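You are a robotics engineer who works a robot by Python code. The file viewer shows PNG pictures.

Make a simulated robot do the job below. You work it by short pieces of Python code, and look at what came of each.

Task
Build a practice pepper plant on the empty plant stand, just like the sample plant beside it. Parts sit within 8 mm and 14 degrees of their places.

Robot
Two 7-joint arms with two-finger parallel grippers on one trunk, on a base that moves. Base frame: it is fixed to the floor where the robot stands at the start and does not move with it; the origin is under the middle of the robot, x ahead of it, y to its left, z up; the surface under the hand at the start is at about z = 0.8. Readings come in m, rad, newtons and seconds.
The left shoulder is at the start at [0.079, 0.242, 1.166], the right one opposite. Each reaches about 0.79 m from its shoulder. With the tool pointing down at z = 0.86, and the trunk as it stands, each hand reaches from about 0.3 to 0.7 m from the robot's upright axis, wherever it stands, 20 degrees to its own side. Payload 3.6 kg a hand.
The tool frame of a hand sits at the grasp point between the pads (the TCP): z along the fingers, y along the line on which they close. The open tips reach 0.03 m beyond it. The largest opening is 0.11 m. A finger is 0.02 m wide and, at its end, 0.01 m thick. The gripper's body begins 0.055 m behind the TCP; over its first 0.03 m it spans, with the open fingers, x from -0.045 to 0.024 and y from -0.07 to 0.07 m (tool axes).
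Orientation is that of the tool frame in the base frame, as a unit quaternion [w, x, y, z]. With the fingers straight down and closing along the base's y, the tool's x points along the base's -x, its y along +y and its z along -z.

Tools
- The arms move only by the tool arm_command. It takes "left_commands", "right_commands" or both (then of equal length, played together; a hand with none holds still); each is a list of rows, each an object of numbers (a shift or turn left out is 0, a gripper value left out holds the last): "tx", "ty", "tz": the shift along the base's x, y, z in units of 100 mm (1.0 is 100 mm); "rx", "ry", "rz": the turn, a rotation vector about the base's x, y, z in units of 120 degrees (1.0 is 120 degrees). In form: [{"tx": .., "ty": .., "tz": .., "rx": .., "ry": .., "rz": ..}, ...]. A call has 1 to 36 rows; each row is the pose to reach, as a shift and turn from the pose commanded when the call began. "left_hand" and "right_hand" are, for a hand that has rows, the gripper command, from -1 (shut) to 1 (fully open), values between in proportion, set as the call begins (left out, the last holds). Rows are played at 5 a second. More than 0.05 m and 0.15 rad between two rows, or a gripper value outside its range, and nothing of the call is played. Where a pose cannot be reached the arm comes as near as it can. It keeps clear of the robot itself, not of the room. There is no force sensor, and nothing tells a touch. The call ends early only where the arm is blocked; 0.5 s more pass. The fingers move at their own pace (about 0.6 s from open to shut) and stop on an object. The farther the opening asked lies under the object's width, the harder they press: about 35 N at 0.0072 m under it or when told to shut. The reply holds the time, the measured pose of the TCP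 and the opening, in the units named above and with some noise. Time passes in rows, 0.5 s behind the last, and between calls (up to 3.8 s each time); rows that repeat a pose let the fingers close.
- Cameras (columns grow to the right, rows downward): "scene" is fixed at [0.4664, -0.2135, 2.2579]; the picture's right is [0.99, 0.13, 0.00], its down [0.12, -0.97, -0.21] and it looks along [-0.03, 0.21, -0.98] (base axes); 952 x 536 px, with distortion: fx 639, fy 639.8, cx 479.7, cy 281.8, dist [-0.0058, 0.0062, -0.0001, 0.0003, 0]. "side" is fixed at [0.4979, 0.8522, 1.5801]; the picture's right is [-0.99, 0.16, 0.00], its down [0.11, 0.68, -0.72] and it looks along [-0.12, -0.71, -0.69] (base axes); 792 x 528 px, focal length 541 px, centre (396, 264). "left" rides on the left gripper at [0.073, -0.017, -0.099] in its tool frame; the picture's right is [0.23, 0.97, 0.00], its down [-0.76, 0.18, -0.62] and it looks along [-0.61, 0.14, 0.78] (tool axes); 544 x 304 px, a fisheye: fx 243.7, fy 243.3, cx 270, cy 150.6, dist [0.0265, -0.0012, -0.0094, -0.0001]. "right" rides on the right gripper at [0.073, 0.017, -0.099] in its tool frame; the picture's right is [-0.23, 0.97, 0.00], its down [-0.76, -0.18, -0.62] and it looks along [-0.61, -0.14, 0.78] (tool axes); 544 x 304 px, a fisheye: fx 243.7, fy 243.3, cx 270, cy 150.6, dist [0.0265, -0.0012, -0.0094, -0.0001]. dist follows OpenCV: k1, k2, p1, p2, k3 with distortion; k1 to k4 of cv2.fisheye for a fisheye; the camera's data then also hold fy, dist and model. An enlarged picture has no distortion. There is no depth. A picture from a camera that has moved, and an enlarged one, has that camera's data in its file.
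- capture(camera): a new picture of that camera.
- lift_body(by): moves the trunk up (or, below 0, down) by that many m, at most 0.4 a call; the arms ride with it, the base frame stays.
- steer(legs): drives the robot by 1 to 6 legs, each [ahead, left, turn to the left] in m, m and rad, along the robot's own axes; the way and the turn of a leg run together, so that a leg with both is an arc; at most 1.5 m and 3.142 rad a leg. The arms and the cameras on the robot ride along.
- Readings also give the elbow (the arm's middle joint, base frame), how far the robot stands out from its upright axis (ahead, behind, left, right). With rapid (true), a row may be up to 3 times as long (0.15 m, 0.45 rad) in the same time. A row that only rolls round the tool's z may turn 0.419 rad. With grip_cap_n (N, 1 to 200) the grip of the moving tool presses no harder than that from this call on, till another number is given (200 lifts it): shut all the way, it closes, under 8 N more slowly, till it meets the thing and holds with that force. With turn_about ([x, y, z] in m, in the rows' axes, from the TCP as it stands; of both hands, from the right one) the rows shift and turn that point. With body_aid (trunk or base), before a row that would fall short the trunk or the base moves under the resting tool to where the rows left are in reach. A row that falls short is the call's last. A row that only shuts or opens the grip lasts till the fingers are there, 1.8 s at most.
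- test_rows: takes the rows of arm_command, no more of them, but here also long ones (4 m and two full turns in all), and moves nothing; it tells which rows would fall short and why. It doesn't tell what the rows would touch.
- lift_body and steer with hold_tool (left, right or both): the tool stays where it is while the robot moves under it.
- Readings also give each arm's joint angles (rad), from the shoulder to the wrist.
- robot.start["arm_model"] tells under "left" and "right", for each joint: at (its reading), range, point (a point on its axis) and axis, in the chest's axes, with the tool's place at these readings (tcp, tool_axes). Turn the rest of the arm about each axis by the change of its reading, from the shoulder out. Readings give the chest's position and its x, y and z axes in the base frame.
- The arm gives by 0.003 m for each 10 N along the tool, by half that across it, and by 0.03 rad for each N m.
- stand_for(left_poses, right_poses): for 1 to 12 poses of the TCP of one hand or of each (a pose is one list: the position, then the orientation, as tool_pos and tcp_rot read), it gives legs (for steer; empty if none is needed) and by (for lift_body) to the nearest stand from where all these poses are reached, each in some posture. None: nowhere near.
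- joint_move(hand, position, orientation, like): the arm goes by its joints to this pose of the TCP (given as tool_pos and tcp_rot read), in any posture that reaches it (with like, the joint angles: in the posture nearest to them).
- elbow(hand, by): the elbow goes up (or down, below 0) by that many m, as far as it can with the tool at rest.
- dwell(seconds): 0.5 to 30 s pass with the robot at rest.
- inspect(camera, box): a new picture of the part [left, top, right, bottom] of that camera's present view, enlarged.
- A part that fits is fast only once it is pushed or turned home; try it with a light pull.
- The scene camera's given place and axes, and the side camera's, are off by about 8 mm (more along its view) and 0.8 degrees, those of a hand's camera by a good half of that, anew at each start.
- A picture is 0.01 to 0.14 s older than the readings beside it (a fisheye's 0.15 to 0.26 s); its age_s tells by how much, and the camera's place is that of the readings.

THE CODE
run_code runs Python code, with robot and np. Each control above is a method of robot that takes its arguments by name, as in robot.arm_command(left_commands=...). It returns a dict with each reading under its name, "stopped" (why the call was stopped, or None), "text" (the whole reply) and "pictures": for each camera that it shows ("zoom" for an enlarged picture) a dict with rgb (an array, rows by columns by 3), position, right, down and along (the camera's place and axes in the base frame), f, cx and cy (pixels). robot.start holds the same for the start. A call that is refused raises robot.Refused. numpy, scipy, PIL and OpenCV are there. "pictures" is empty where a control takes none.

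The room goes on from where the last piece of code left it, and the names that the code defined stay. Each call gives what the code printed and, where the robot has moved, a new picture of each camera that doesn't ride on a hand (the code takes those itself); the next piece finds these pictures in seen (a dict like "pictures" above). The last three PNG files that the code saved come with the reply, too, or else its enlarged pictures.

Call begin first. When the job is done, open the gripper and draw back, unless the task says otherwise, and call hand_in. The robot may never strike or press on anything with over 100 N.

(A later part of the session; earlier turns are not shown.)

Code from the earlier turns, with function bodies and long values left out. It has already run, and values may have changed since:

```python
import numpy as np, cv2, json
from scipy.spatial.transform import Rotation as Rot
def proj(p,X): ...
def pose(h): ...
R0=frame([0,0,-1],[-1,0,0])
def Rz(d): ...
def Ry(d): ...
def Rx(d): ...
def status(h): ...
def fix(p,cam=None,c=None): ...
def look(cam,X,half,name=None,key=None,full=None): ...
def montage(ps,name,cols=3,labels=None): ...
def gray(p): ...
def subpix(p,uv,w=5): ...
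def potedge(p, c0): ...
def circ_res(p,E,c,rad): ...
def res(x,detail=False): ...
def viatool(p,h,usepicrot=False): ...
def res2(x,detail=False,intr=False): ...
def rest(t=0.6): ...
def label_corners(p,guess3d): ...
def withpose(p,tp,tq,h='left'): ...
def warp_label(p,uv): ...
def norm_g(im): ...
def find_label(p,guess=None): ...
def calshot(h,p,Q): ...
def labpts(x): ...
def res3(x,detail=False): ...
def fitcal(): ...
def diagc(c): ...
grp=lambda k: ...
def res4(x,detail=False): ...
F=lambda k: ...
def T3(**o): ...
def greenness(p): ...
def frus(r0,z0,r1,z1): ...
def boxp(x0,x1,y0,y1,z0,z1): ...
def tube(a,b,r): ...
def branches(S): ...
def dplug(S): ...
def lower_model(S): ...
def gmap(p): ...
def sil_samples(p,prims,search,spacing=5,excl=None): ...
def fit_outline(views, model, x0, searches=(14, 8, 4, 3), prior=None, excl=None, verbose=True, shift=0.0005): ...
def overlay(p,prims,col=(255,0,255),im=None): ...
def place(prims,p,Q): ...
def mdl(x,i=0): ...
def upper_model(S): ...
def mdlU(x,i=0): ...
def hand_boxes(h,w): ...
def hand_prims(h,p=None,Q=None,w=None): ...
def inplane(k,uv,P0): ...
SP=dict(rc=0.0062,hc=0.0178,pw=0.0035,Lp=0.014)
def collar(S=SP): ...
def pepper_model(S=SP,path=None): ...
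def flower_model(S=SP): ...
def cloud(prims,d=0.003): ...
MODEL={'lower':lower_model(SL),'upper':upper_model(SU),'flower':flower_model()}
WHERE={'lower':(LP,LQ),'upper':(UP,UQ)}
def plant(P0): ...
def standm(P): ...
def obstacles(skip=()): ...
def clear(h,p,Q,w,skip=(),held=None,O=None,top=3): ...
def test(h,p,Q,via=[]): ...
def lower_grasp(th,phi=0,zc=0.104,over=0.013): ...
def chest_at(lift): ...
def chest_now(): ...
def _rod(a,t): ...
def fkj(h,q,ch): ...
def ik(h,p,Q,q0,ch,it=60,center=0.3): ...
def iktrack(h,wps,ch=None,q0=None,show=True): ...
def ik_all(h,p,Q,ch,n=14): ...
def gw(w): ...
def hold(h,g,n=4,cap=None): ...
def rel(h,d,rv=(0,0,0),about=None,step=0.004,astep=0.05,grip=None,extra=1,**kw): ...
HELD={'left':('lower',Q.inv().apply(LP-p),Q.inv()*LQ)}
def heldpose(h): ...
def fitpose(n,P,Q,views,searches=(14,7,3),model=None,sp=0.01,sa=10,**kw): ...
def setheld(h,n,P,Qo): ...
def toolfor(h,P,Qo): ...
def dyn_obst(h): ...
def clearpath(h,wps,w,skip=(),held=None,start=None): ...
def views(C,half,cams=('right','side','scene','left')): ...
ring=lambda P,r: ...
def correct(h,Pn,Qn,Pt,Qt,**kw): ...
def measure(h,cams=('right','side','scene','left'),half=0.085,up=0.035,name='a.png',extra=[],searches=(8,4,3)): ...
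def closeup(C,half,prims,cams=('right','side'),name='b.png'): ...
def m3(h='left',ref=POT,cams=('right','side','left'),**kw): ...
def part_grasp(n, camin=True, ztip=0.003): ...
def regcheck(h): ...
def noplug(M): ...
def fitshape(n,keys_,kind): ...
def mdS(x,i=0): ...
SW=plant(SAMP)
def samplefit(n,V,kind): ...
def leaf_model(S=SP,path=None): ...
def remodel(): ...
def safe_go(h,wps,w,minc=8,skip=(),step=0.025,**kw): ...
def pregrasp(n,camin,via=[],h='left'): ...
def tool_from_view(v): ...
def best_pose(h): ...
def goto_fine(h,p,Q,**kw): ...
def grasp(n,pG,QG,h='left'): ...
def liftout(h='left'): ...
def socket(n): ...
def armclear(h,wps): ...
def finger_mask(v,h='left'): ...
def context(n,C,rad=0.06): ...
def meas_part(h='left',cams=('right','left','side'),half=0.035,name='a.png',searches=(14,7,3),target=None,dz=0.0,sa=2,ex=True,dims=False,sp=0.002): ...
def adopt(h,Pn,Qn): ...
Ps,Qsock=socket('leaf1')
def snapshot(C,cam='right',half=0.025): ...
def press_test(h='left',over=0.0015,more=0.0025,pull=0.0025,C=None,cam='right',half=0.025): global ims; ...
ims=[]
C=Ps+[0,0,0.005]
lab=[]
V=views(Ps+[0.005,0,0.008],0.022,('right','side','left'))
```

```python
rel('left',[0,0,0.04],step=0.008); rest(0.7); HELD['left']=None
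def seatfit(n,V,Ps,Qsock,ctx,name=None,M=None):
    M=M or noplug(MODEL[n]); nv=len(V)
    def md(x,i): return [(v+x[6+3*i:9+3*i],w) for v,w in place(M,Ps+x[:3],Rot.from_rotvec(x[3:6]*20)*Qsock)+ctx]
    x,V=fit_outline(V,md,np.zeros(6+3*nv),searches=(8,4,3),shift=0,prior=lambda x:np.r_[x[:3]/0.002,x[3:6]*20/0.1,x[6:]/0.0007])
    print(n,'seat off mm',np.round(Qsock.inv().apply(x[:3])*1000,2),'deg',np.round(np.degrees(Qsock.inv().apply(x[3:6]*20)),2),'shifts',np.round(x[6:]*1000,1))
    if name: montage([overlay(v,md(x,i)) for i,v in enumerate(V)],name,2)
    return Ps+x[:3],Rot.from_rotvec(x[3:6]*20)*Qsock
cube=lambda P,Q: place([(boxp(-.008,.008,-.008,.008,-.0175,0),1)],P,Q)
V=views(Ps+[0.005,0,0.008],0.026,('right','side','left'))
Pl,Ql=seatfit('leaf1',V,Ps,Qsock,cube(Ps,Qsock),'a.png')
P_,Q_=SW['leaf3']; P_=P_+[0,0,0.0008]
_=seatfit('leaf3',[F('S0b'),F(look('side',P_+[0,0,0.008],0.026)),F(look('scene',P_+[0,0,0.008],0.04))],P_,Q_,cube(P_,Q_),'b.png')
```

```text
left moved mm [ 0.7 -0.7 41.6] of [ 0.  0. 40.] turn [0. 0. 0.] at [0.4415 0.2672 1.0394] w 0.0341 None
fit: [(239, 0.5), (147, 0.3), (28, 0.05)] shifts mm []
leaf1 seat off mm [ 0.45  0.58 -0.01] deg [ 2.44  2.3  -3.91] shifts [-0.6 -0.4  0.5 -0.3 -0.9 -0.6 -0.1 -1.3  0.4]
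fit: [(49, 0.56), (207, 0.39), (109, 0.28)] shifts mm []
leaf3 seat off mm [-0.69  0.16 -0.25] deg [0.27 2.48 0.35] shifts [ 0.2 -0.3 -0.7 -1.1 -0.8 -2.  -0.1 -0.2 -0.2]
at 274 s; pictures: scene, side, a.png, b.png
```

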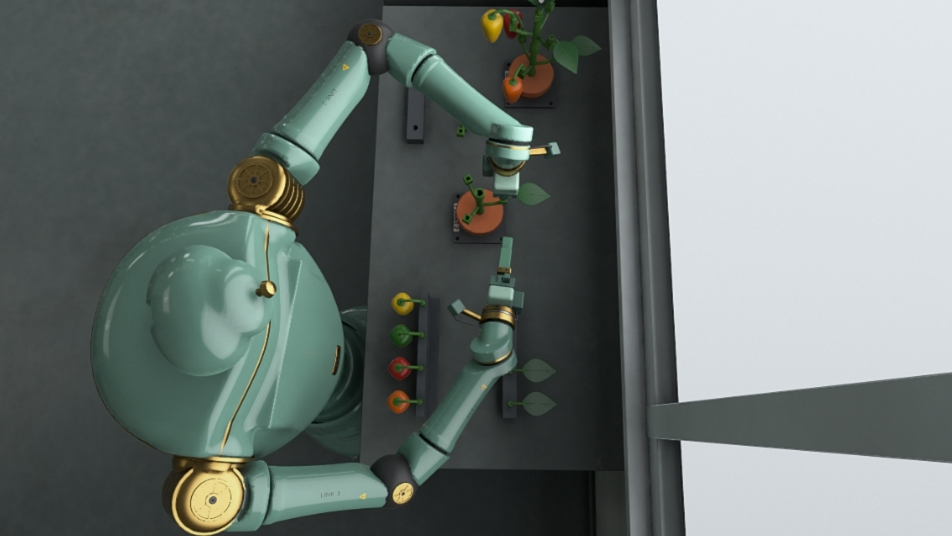

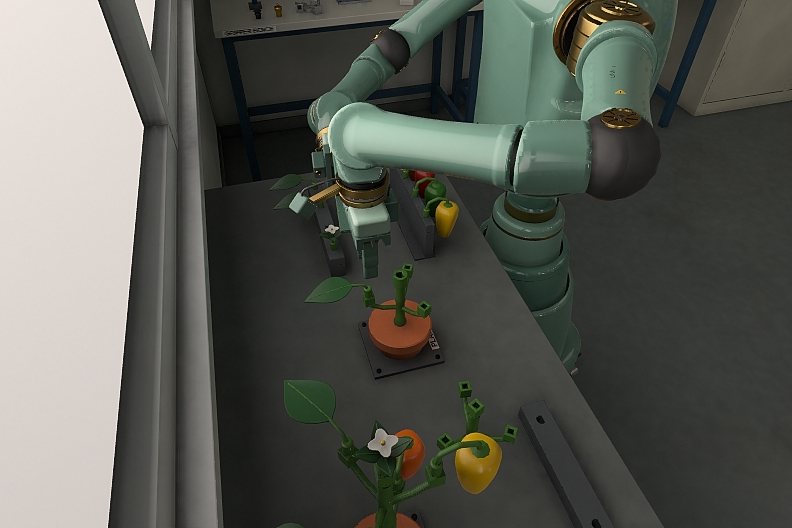

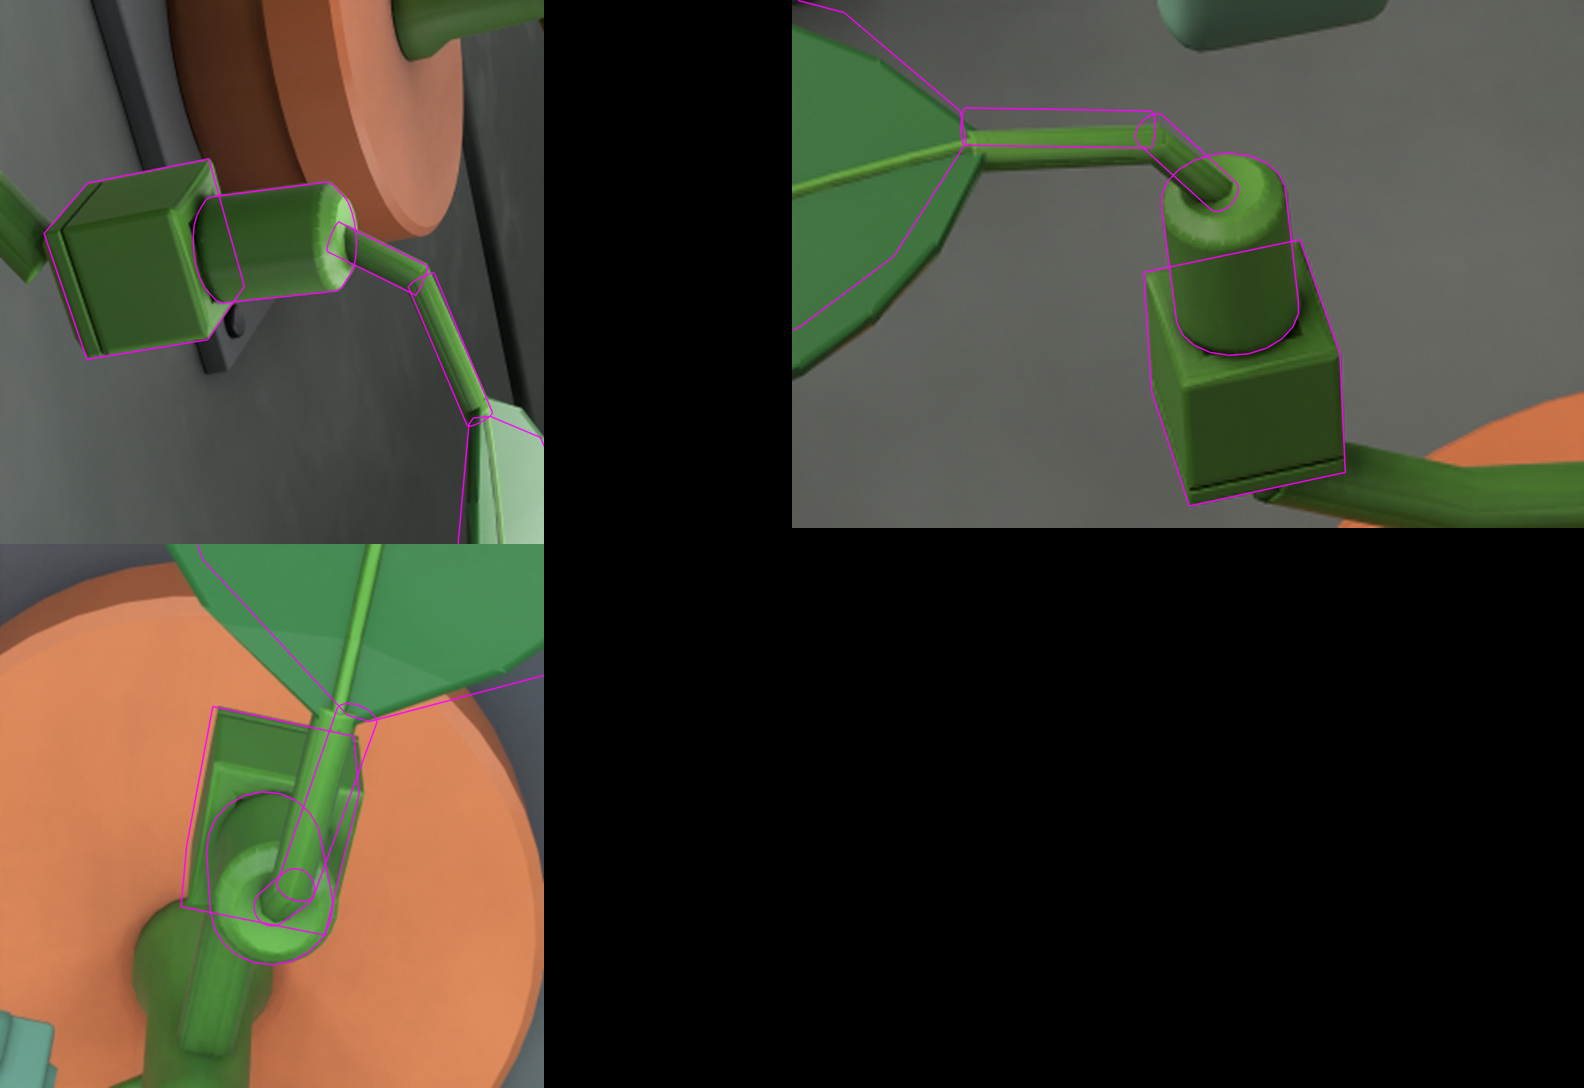

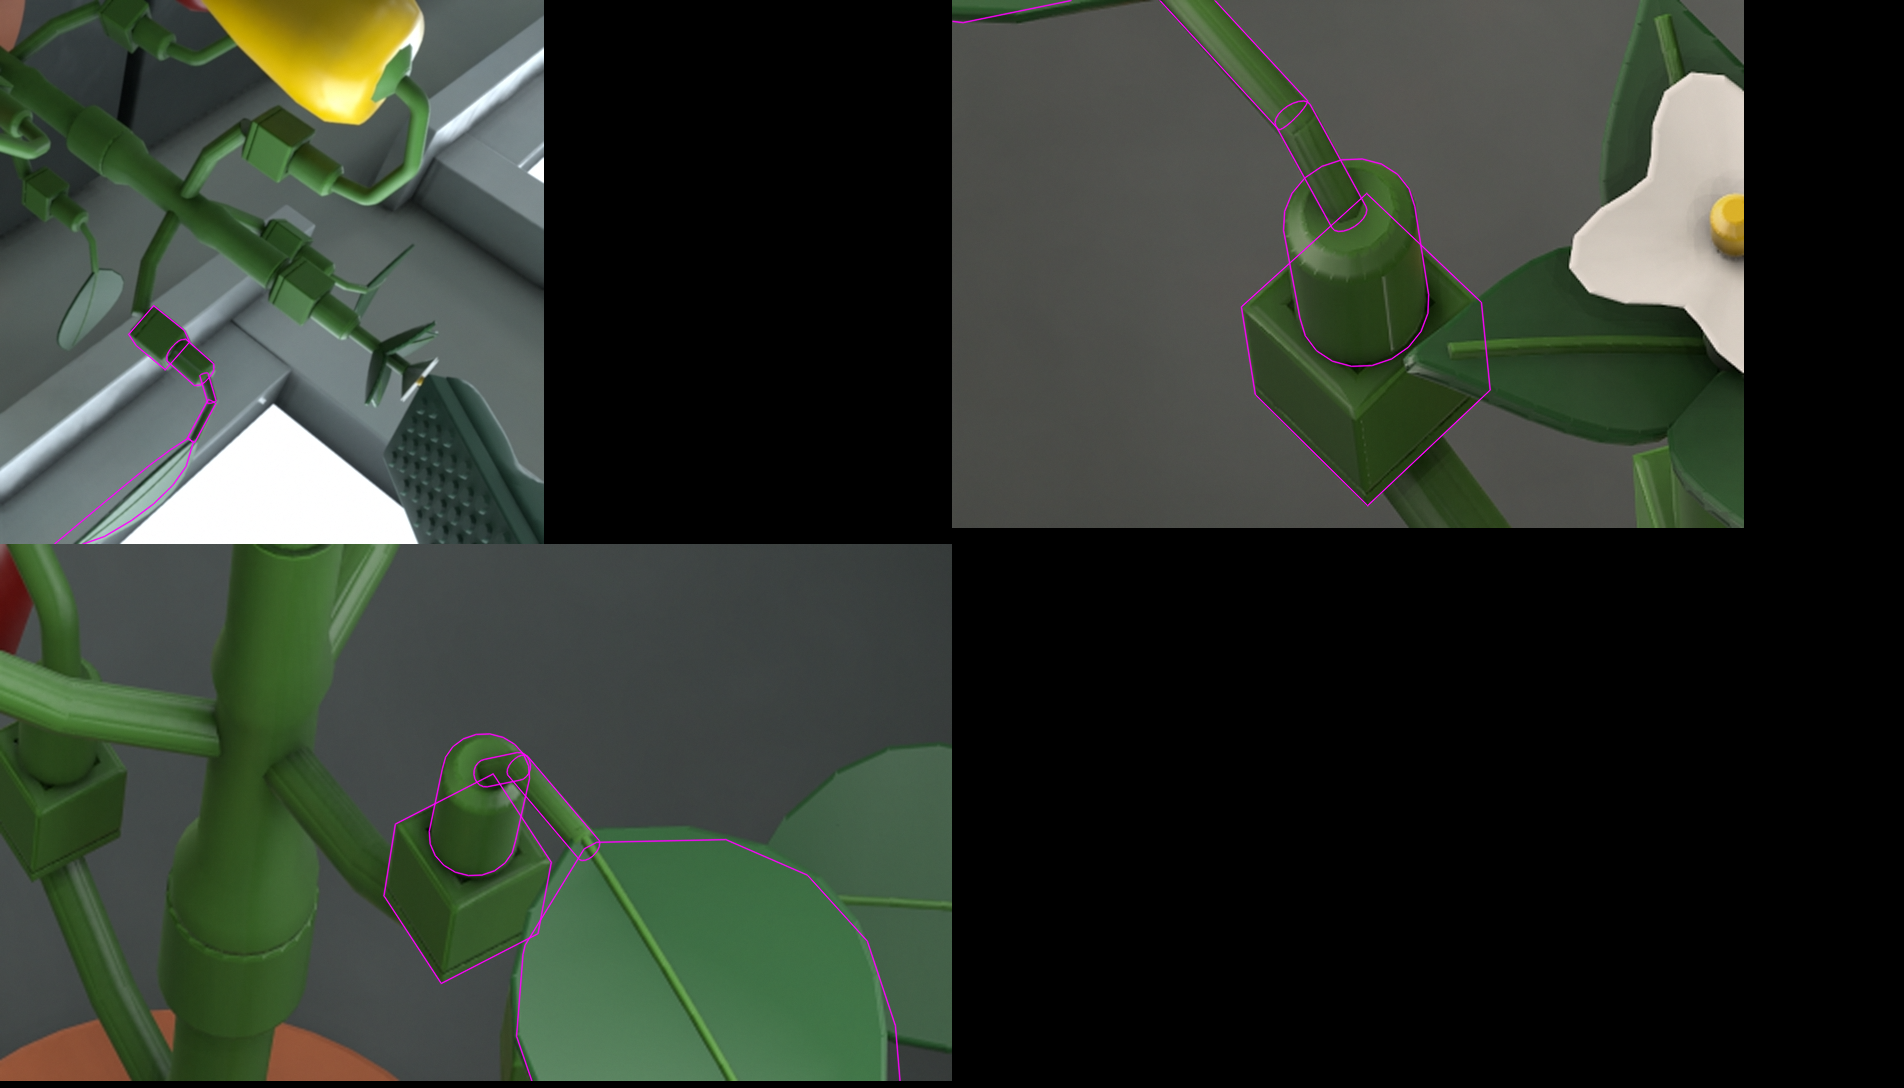

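```python
def leaftip(P,Q,cams=('side','scene','left'),name='b.png'):
    X=P+Q.apply([0.1,0,0.019]); V=[F(look(c,X,0.02)) for c in cams]; ims=[]
    for v in V:
        im=np.ascontiguousarray(v['rgb']).copy()
        for dz,col in((0.022,(255,0,255)),(0.0166,(255,255,0))):
            u=proj(v,P+Q.apply([0.1+(0.022-dz)*0.2,0,dz]))[0]; cv2.drawMarker(im,(int(u[0]),int(u[1])),col,cv2.MARKER_CROSS,14,1)
        ims.append(im)
    if name: montage(ims,name,2)
    return ims
i0=leaftip(Ps,Qsock,('side','right'),None)
WHERE['leaf1']=(Ps+Qsock.apply([0.0003,0,0]),Qsock*Ry(2.8))
P,Qo=WHERE['leaf1']; ps,Qs=part_grasp('leaf1',False,0.0045); pG=P+Qo.apply(ps); QG=Qo*Qs
goto_fine('left',pG+[0,0,0.025],QG,step=0.008); rest(0.6); grasp('leaf1',pG,QG)
rel('left',[0,0,0],np.degrees(Qsock.apply([0,-np.radians(2.8),0])),about=Ps-[0,0,0.006]); rest(0.5)
rel('left',[0,0,-0.006],step=0.001,extra=5); rel('left',[0,0,0.005],step=0.001)
i1=leaftip(Ps,Qsock,('side','right'),None)
hold('left',gw(0.034),4); rest(1.0)
i2=leaftip(Ps,Qsock,('side','right'),None)
montage(i0+i1+i2,'b.png',2)
```

```text
left moved mm [  1.5  -0.7 -38.1] of [  1.9   0.1 -37.3] turn [-0.4  2.3  1.3] at [0.443  0.2665 1.0009] w 0.0341 None
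left moved mm [ -3.1   1.5 -24.9] of [ -0.9   0.6 -26. ] turn [-0.   0.3  0.5] at [0.4416 0.2683 0.977 ] w 0.0341 None
tool err mm [-1.8  0.5  0.2]
left moved mm [ 1.5 -2.2 -1.4] of [ 1.8 -0.5 -0.2] turn [0. 0. 0.] at [0.4431 0.266  0.9757] w 0.0341 None
tool err mm [-0.  -0.2 -0.6]
left width 0.0114 pos [0.4435, 0.266, 0.9759] None
left width 0.0109 pos [0.4433, 0.266, 0.9759] None
left moved mm [-1.8  0.2  0.1] of [-2.  -0.2  0.1] turn [ 0.3 -2.7  0. ] at [0.4415 0.2662 0.976 ] w 0.0109 None
left moved mm [ 0.  -0.1 -0.1] of [ 0.  0. -6.] turn [ 0.1 -0.2 -0. ] at [0.4416 0.266  0.9759] w 0.0109 None
left moved mm [0.  0.2 0. ] of [0. 0. 5.] turn [-0.2  0.1  0. ] at [0.4416 0.2662 0.9759] w 0.0109 None
left width 0.0337 pos [0.442, 0.2672, 0.9746] None
at 291 s; pictures: scene, side, a.png, b.png
```

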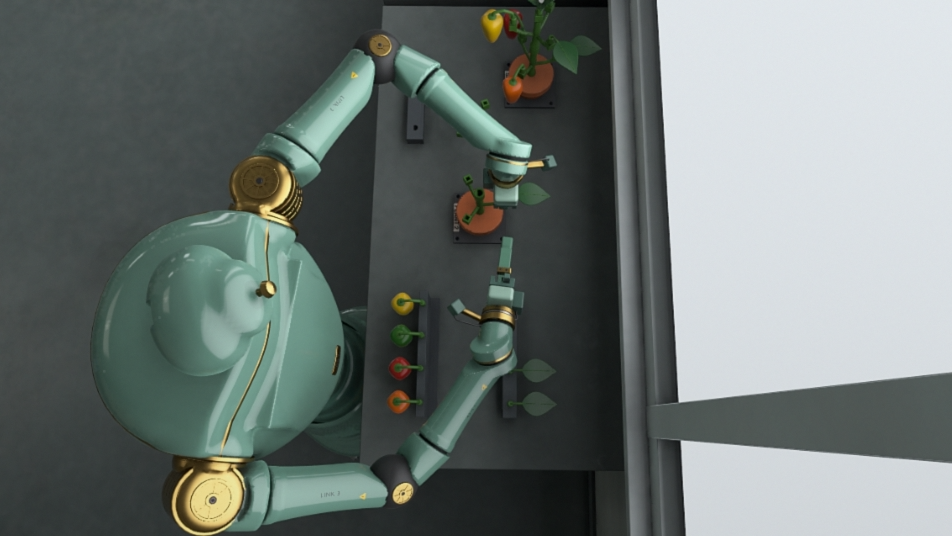

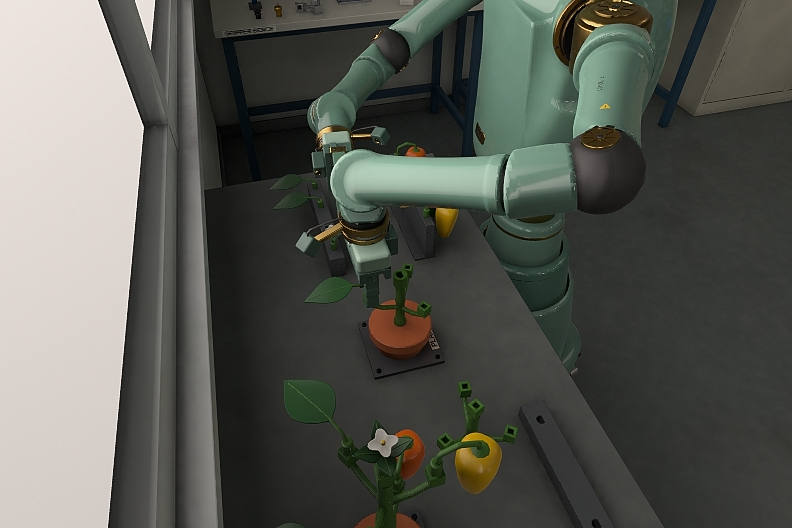

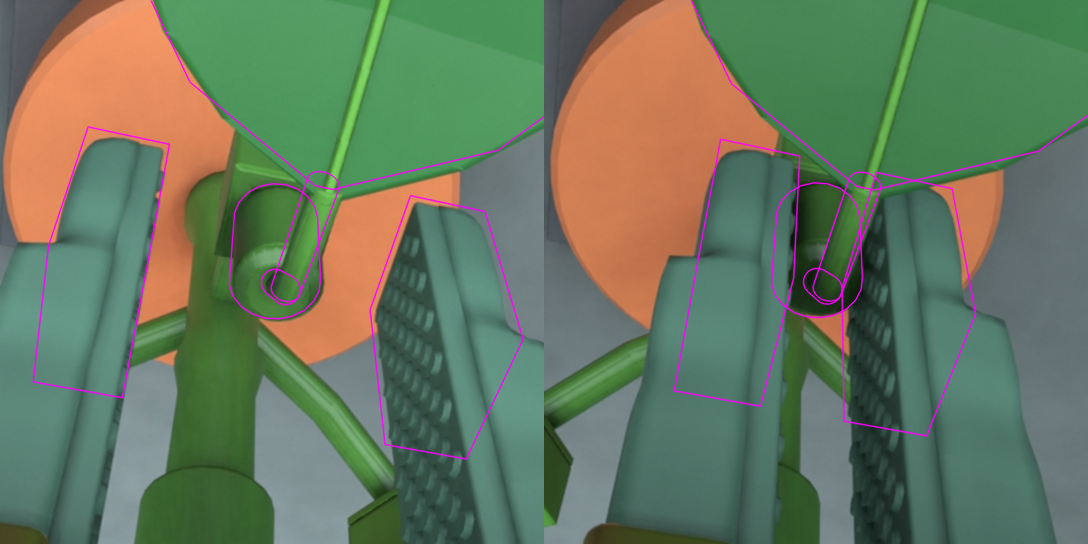

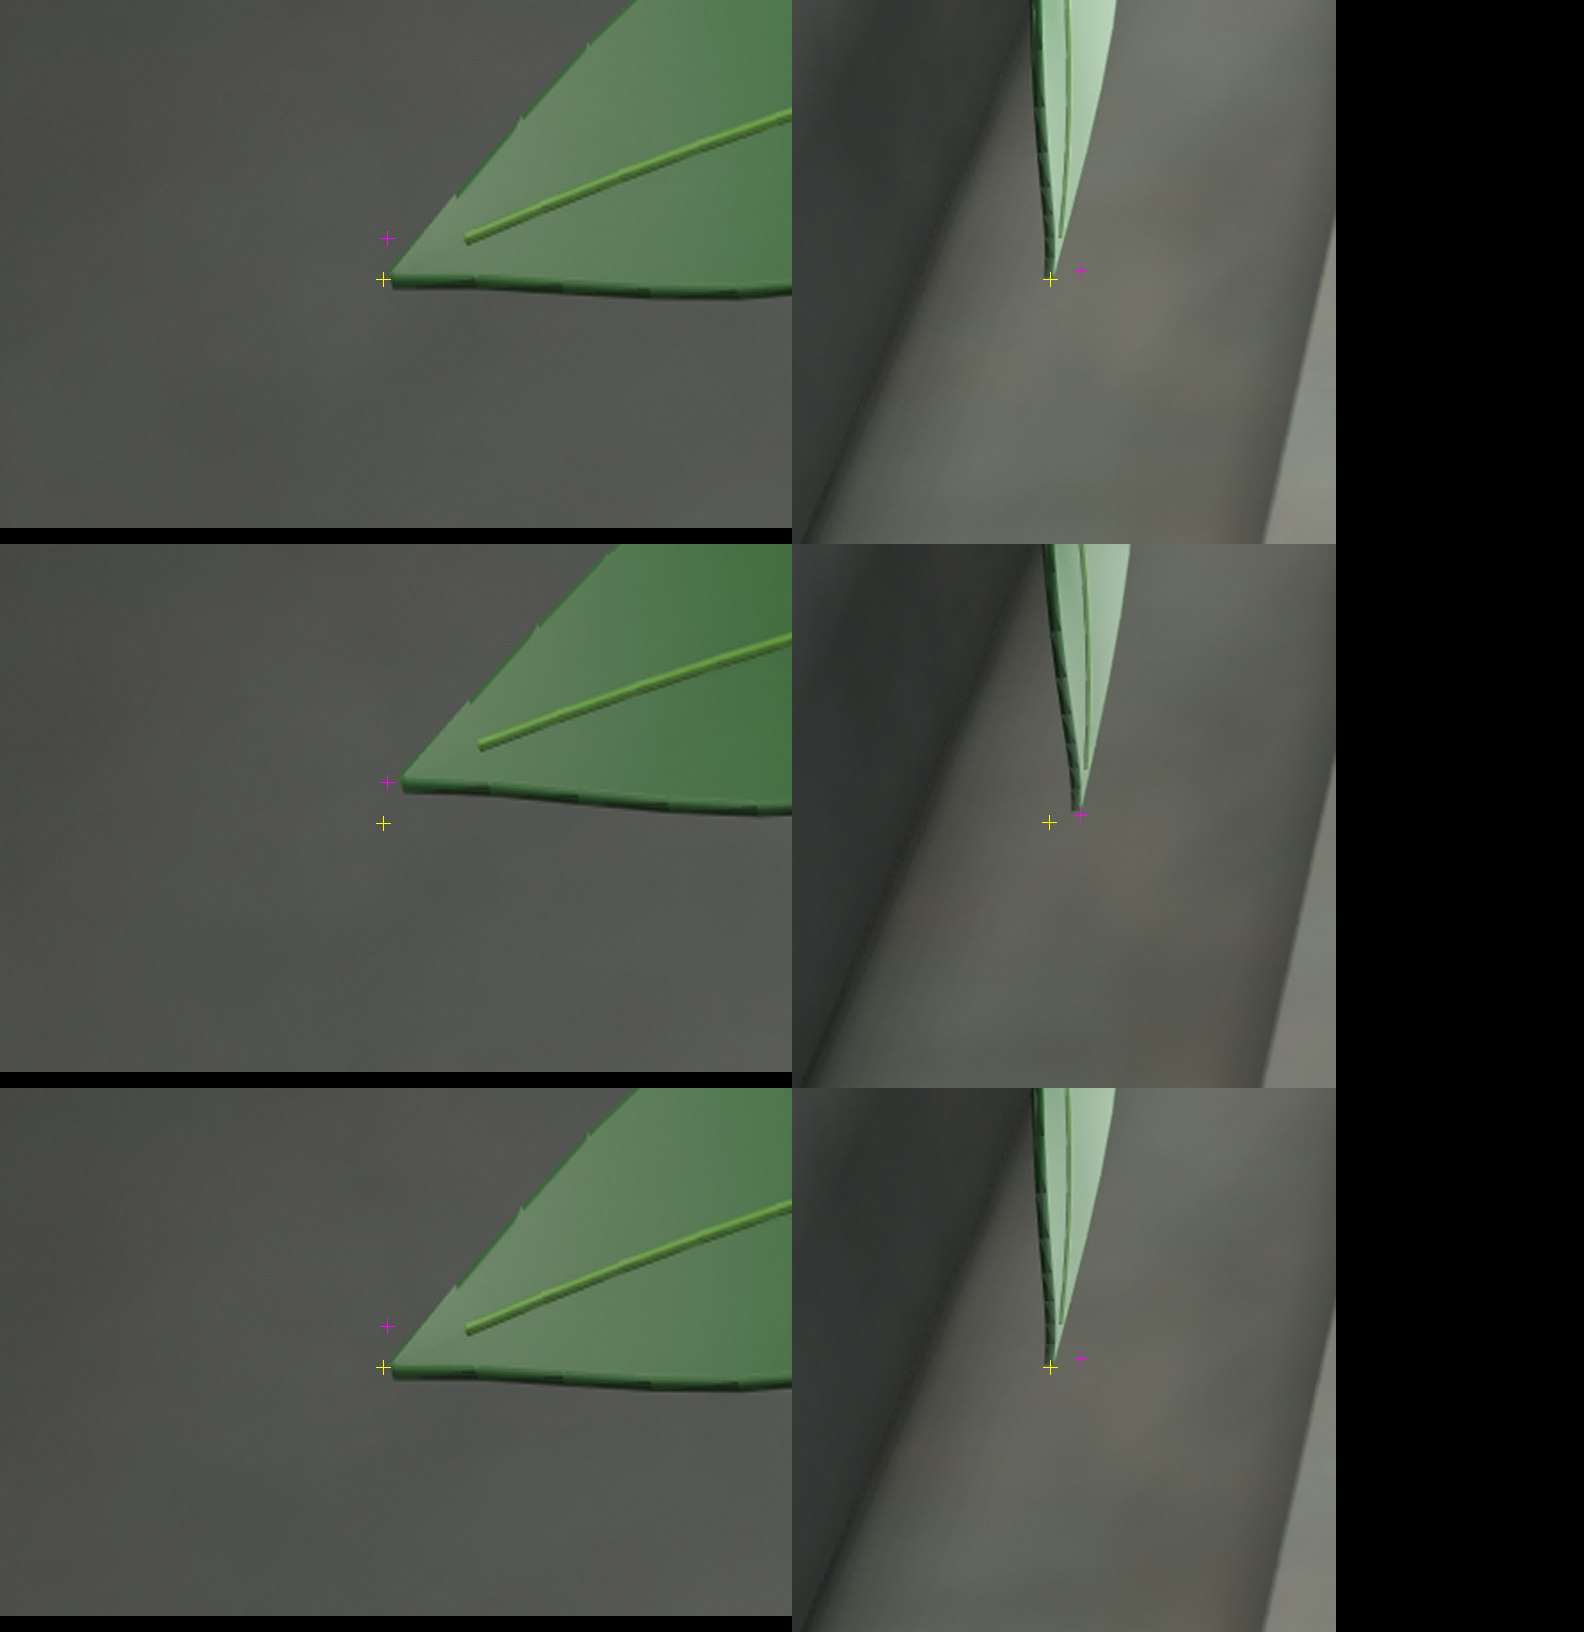

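```python
goto_fine('left',pG,QG); rest(0.6); grasp('leaf1',pG,QG)
rel('left',[0,0,0],np.degrees(Qsock.apply([0,-np.radians(2.8),0])),about=Ps-[0,0,0.006]); rest(0.5)
ims=[]; C=Ps+[0,0,0.005]; snapshot(C); tot=0; p0=pose('left')[0]
for d in (0.006,0.002,0.002):
    rel('left',[0,0,-d],step=0.001,extra=3); tot+=d; snapshot(C)
    if np.linalg.norm(pose('left')[0]-p0)>0.002: break
rel('left',[0,0,tot-0.0007],step=0.001); rest(0.5)
hold('left',gw(0.034),4); rest(1.0)
montage(ims+leaftip(Ps,Qsock,('right',),None),'b.png',3)
```

```text
left moved mm [ 1.9 -1.   0.2] of [ 0.8 -0.   1.2] turn [ 0.2  2.2 -0. ] at [0.4439 0.2662 0.9748] w 0.0337 None
left moved mm [-1.4  0.4  2.5] of [0.1 0.8 1.4] turn [-0.6  0.5  0. ] at [0.4422 0.2667 0.9774] w 0.0337 None
tool err mm [-0.8  0.3  1. ]
left width 0.0114 pos [0.4423, 0.2667, 0.9763] None
left width 0.0107 pos [0.4421, 0.2669, 0.9762] None
left moved mm [-0.5 -0.3  0.6] of [-2.  -0.2  0. ] turn [ 0.1 -3.   0.1] at [0.4416 0.2666 0.9768] w 0.0107 None
left moved mm [ 0.  -0.3 -0.5] of [ 0.  0. -6.] turn [ 0.2  0.  -0. ] at [0.4416 0.2663 0.9763] w 0.0107 None
left moved mm [0.1 0.  0. ] of [ 0.  0. -2.] turn [0. 0. 0.] at [0.4417 0.2663 0.9763] w 0.0107 None
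left moved mm [ 0.   1.2 -0.4] of [ 0.  0. -2.] turn [ 0.  -0.2 -0.1] at [0.4417 0.2675 0.9759] w 0.0107 None
left moved mm [0.2 0.3 0.2] of [0.  0.  9.3] turn [-0.2  0.2 -0. ] at [0.4419 0.2678 0.9761] w 0.0107 None
left width 0.0334 pos [0.4419, 0.268, 0.9759] None
at 307 s; pictures: scene, side, a.png, b.png
```

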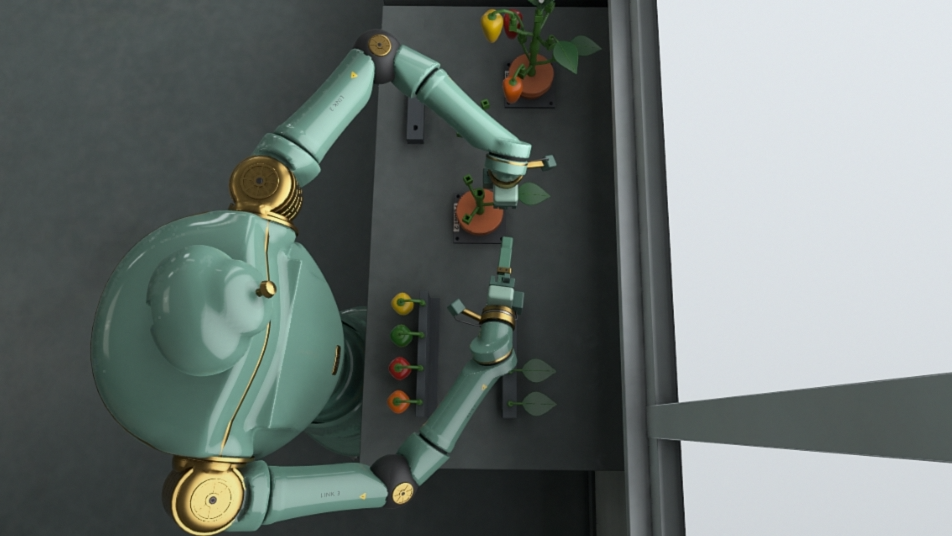

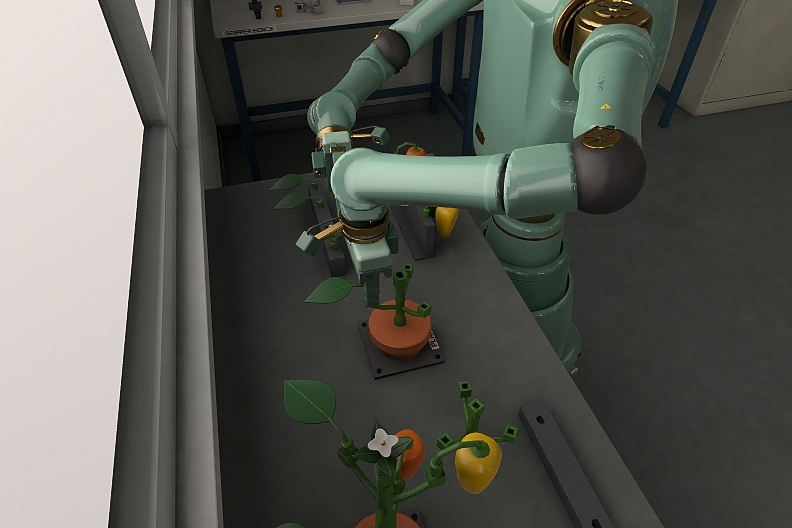

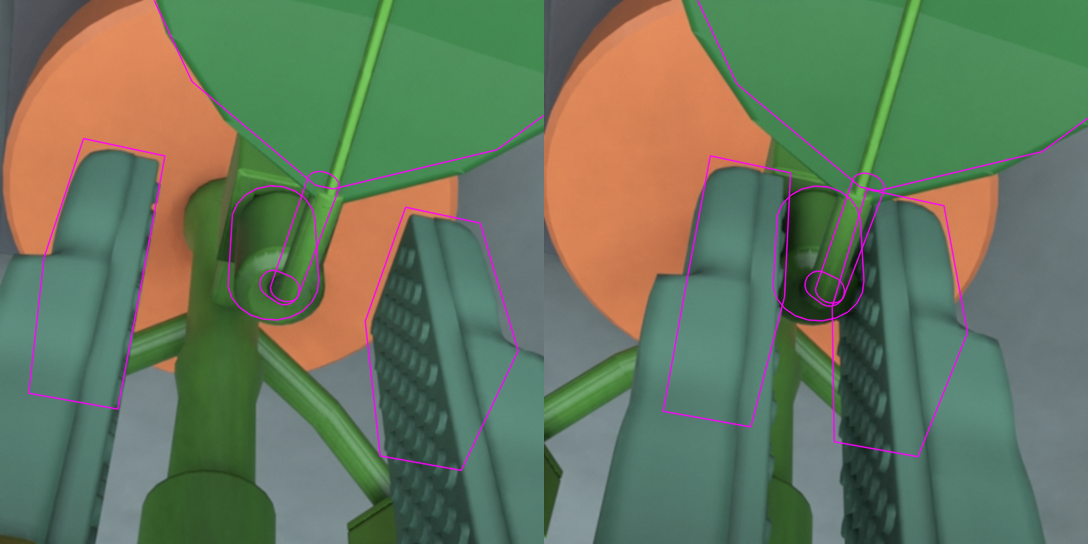

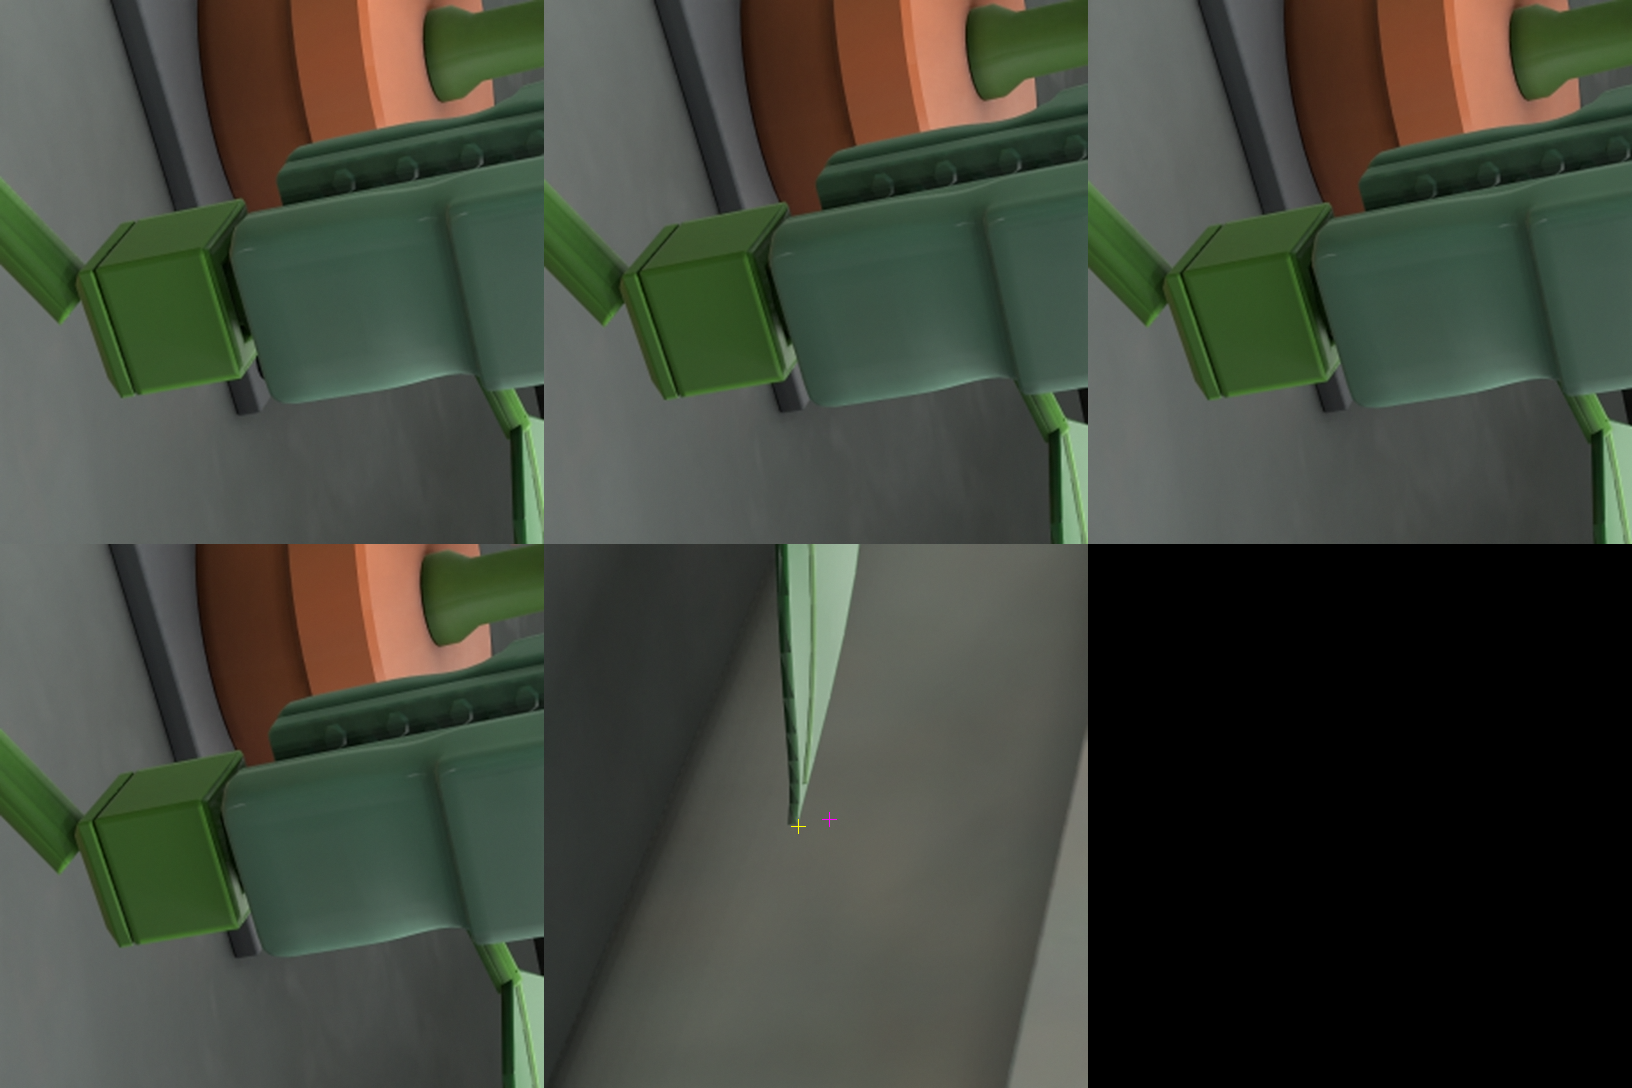

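```python
HELD['left']=None; rel('left',[0,0,0.06],step=0.008)
def park_right():
    p,Q=pose('right'); safe_go('right',[(p-Q.apply([0,0,0.08])+[0,0,0.03],Q),(np.array([0.42,-0.25,1.13]),Rx(40)*R0),(np.array([0.40,-0.50,1.13]),Rz(-10)*Rx(10)*R0)],0.11,minc=20,step=0.035,quiet=True)
park_right(); status('right')
pG,QG=pregrasp('red',True,via=[(np.array([0.43,0.2,1.06]),Rz(-173.5)*R0)])
```

```text
left moved mm [-1.1 -0.1 61.7] of [ 0.  0. 60.] turn [0. 0. 0.] at [0.4408 0.2679 1.0375] w 0.0334 None
clear [(46.3, 'flower', 'fin-'), (94.0, 'flower', 'tip-'), (200.0, 'orange', 'tip-')] every row is in reach
right at [ 0.4031 -0.5016  1.1287] err mm [ 3.1 -1.6 -1.3] deg [ 0.1365 -0.0264 -0.3682] w 0.1099 stopped None
right pos [ 0.4031 -0.5016  1.1287] z [ 0.0317  0.1732 -0.9844] x [-0.9837  0.18   -0.    ] w 0.1099 q [ 1.73   1.367 -1.44   1.95  -2.012  1.983 -3.009] elb [0.1442, -0.6658, 1.2637] stopped None
clear [(38.8, 'leaf1', 'tip-'), (60.7, 'red', 'tip+'), (13.9, 'red', 'tip+')] every row is in reach
left at [ 0.3065 -0.1186  0.9448] err mm [-2.6059 -2.558  -0.8337] deg [-0.1498 -0.0784 -0.1951] w 0.0334 stopped None
left pos [ 0.3066 -0.1187  0.9453] z [ 0.0499  0.0028 -0.9987] x [0.9927 0.1098 0.0499] w 0.0334 q [ 1.414  0.246 -1.758  2.065 -2.513  1.801  1.408] elb [0.3532, 0.1618, 1.1723] stopped None
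at 319 s; pictures: scene, side, a.png
```

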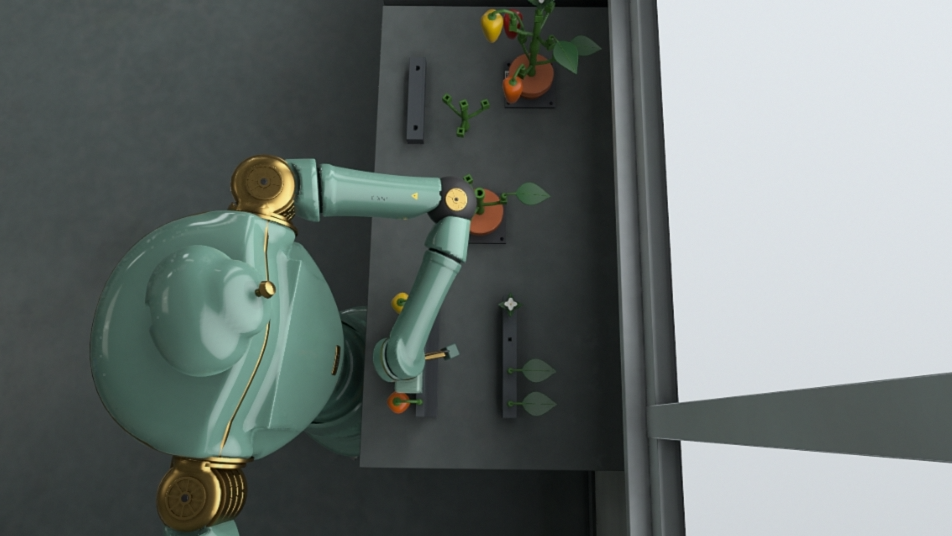

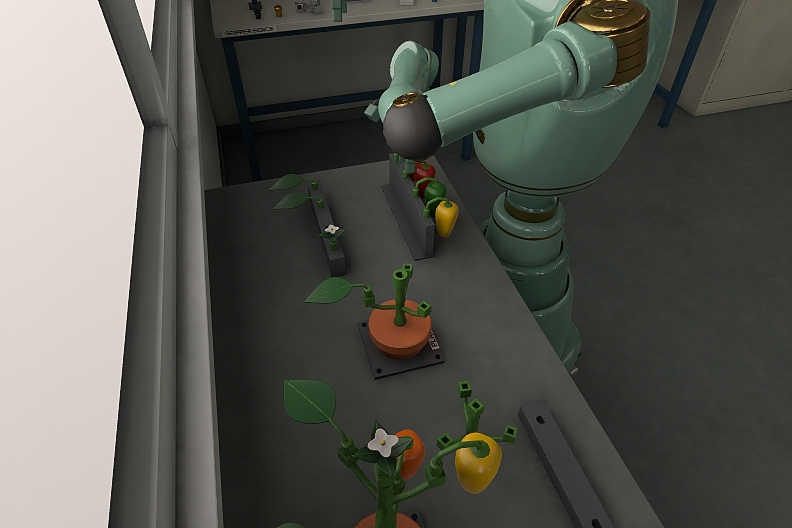

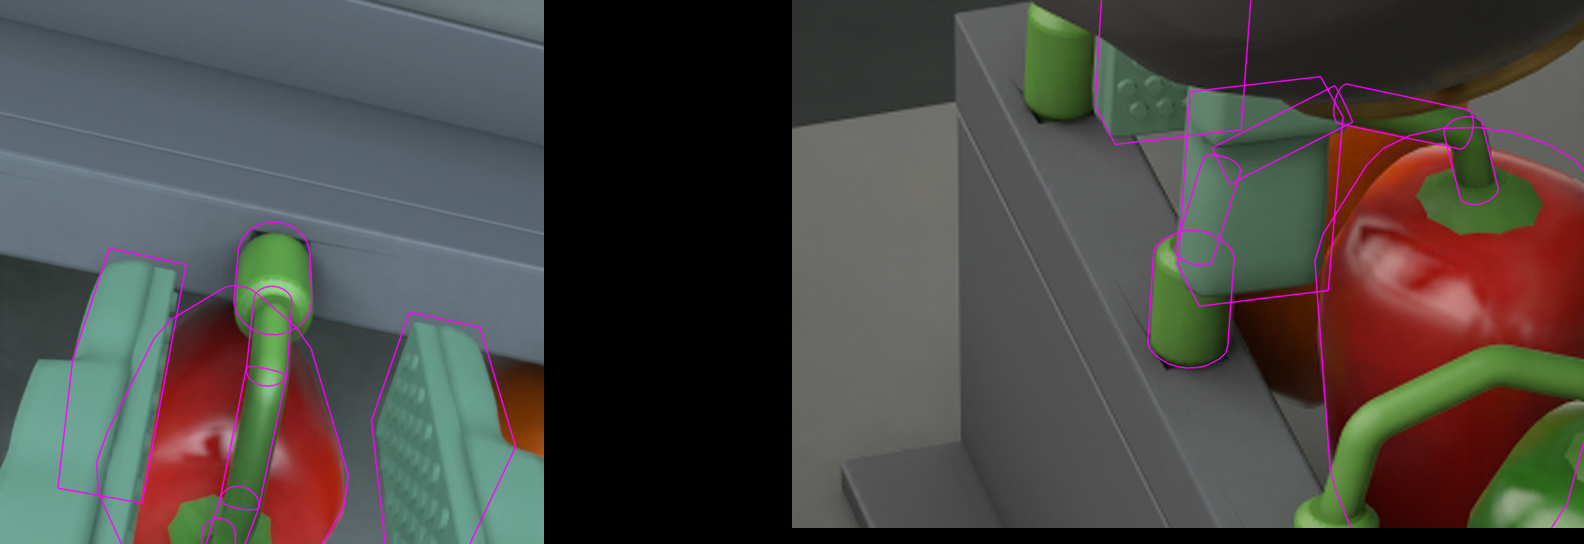

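```python
grasp('red',pG,QG); liftout(); rel('left',[0,0,0.04],step=0.012); rest(0.6)
P,Qo=heldpose('left'); V=views(P+Qo.apply([0.015,0,0.0]),0.05,('left','side')); montage([overlay(v,place(MODEL['red'],P,Qo)) for v in V],'b.png',2)
```

```text
left moved mm [  5.9   4.4 -21.7] of [  3.7   2.7 -22.1] turn [0.1 0.  0.5] at [ 0.3125 -0.1143  0.9236] w 0.0334 None
tool err mm [2.4 1.  0.3]
left moved mm [-2.5 -1.3 -1.2] of [-2.4 -1.  -0.3] turn [ 0.   0.  -0.5] at [ 0.3099 -0.1155  0.9225] w 0.0334 None
tool err mm [ 1.   0.2 -0.6]
left width 0.0117 pos [0.3111, -0.1166, 0.9245] None
left width 0.0112 pos [0.3112, -0.1164, 0.9245] None
left moved mm [-2.3  1.6 24. ] of [-1.2 -0.1 24. ] turn [0.1 0.3 0. ] at [ 0.3089 -0.1148  0.9485] w 0.0112 None
left moved mm [ 0.2 -0.9 41.6] of [ 0.  0. 40.] turn [0. 0. 0.] at [ 0.3091 -0.1157  0.9901] w 0.0112 None
left moved mm [ 0.7  0.7 37.8] of [ 0.  0. 40.] turn [-0.1 -0.2 -0. ] at [ 0.3098 -0.115   1.0279] w 0.0112 None
at 332 s; pictures: scene, side, a.png, b.png
```

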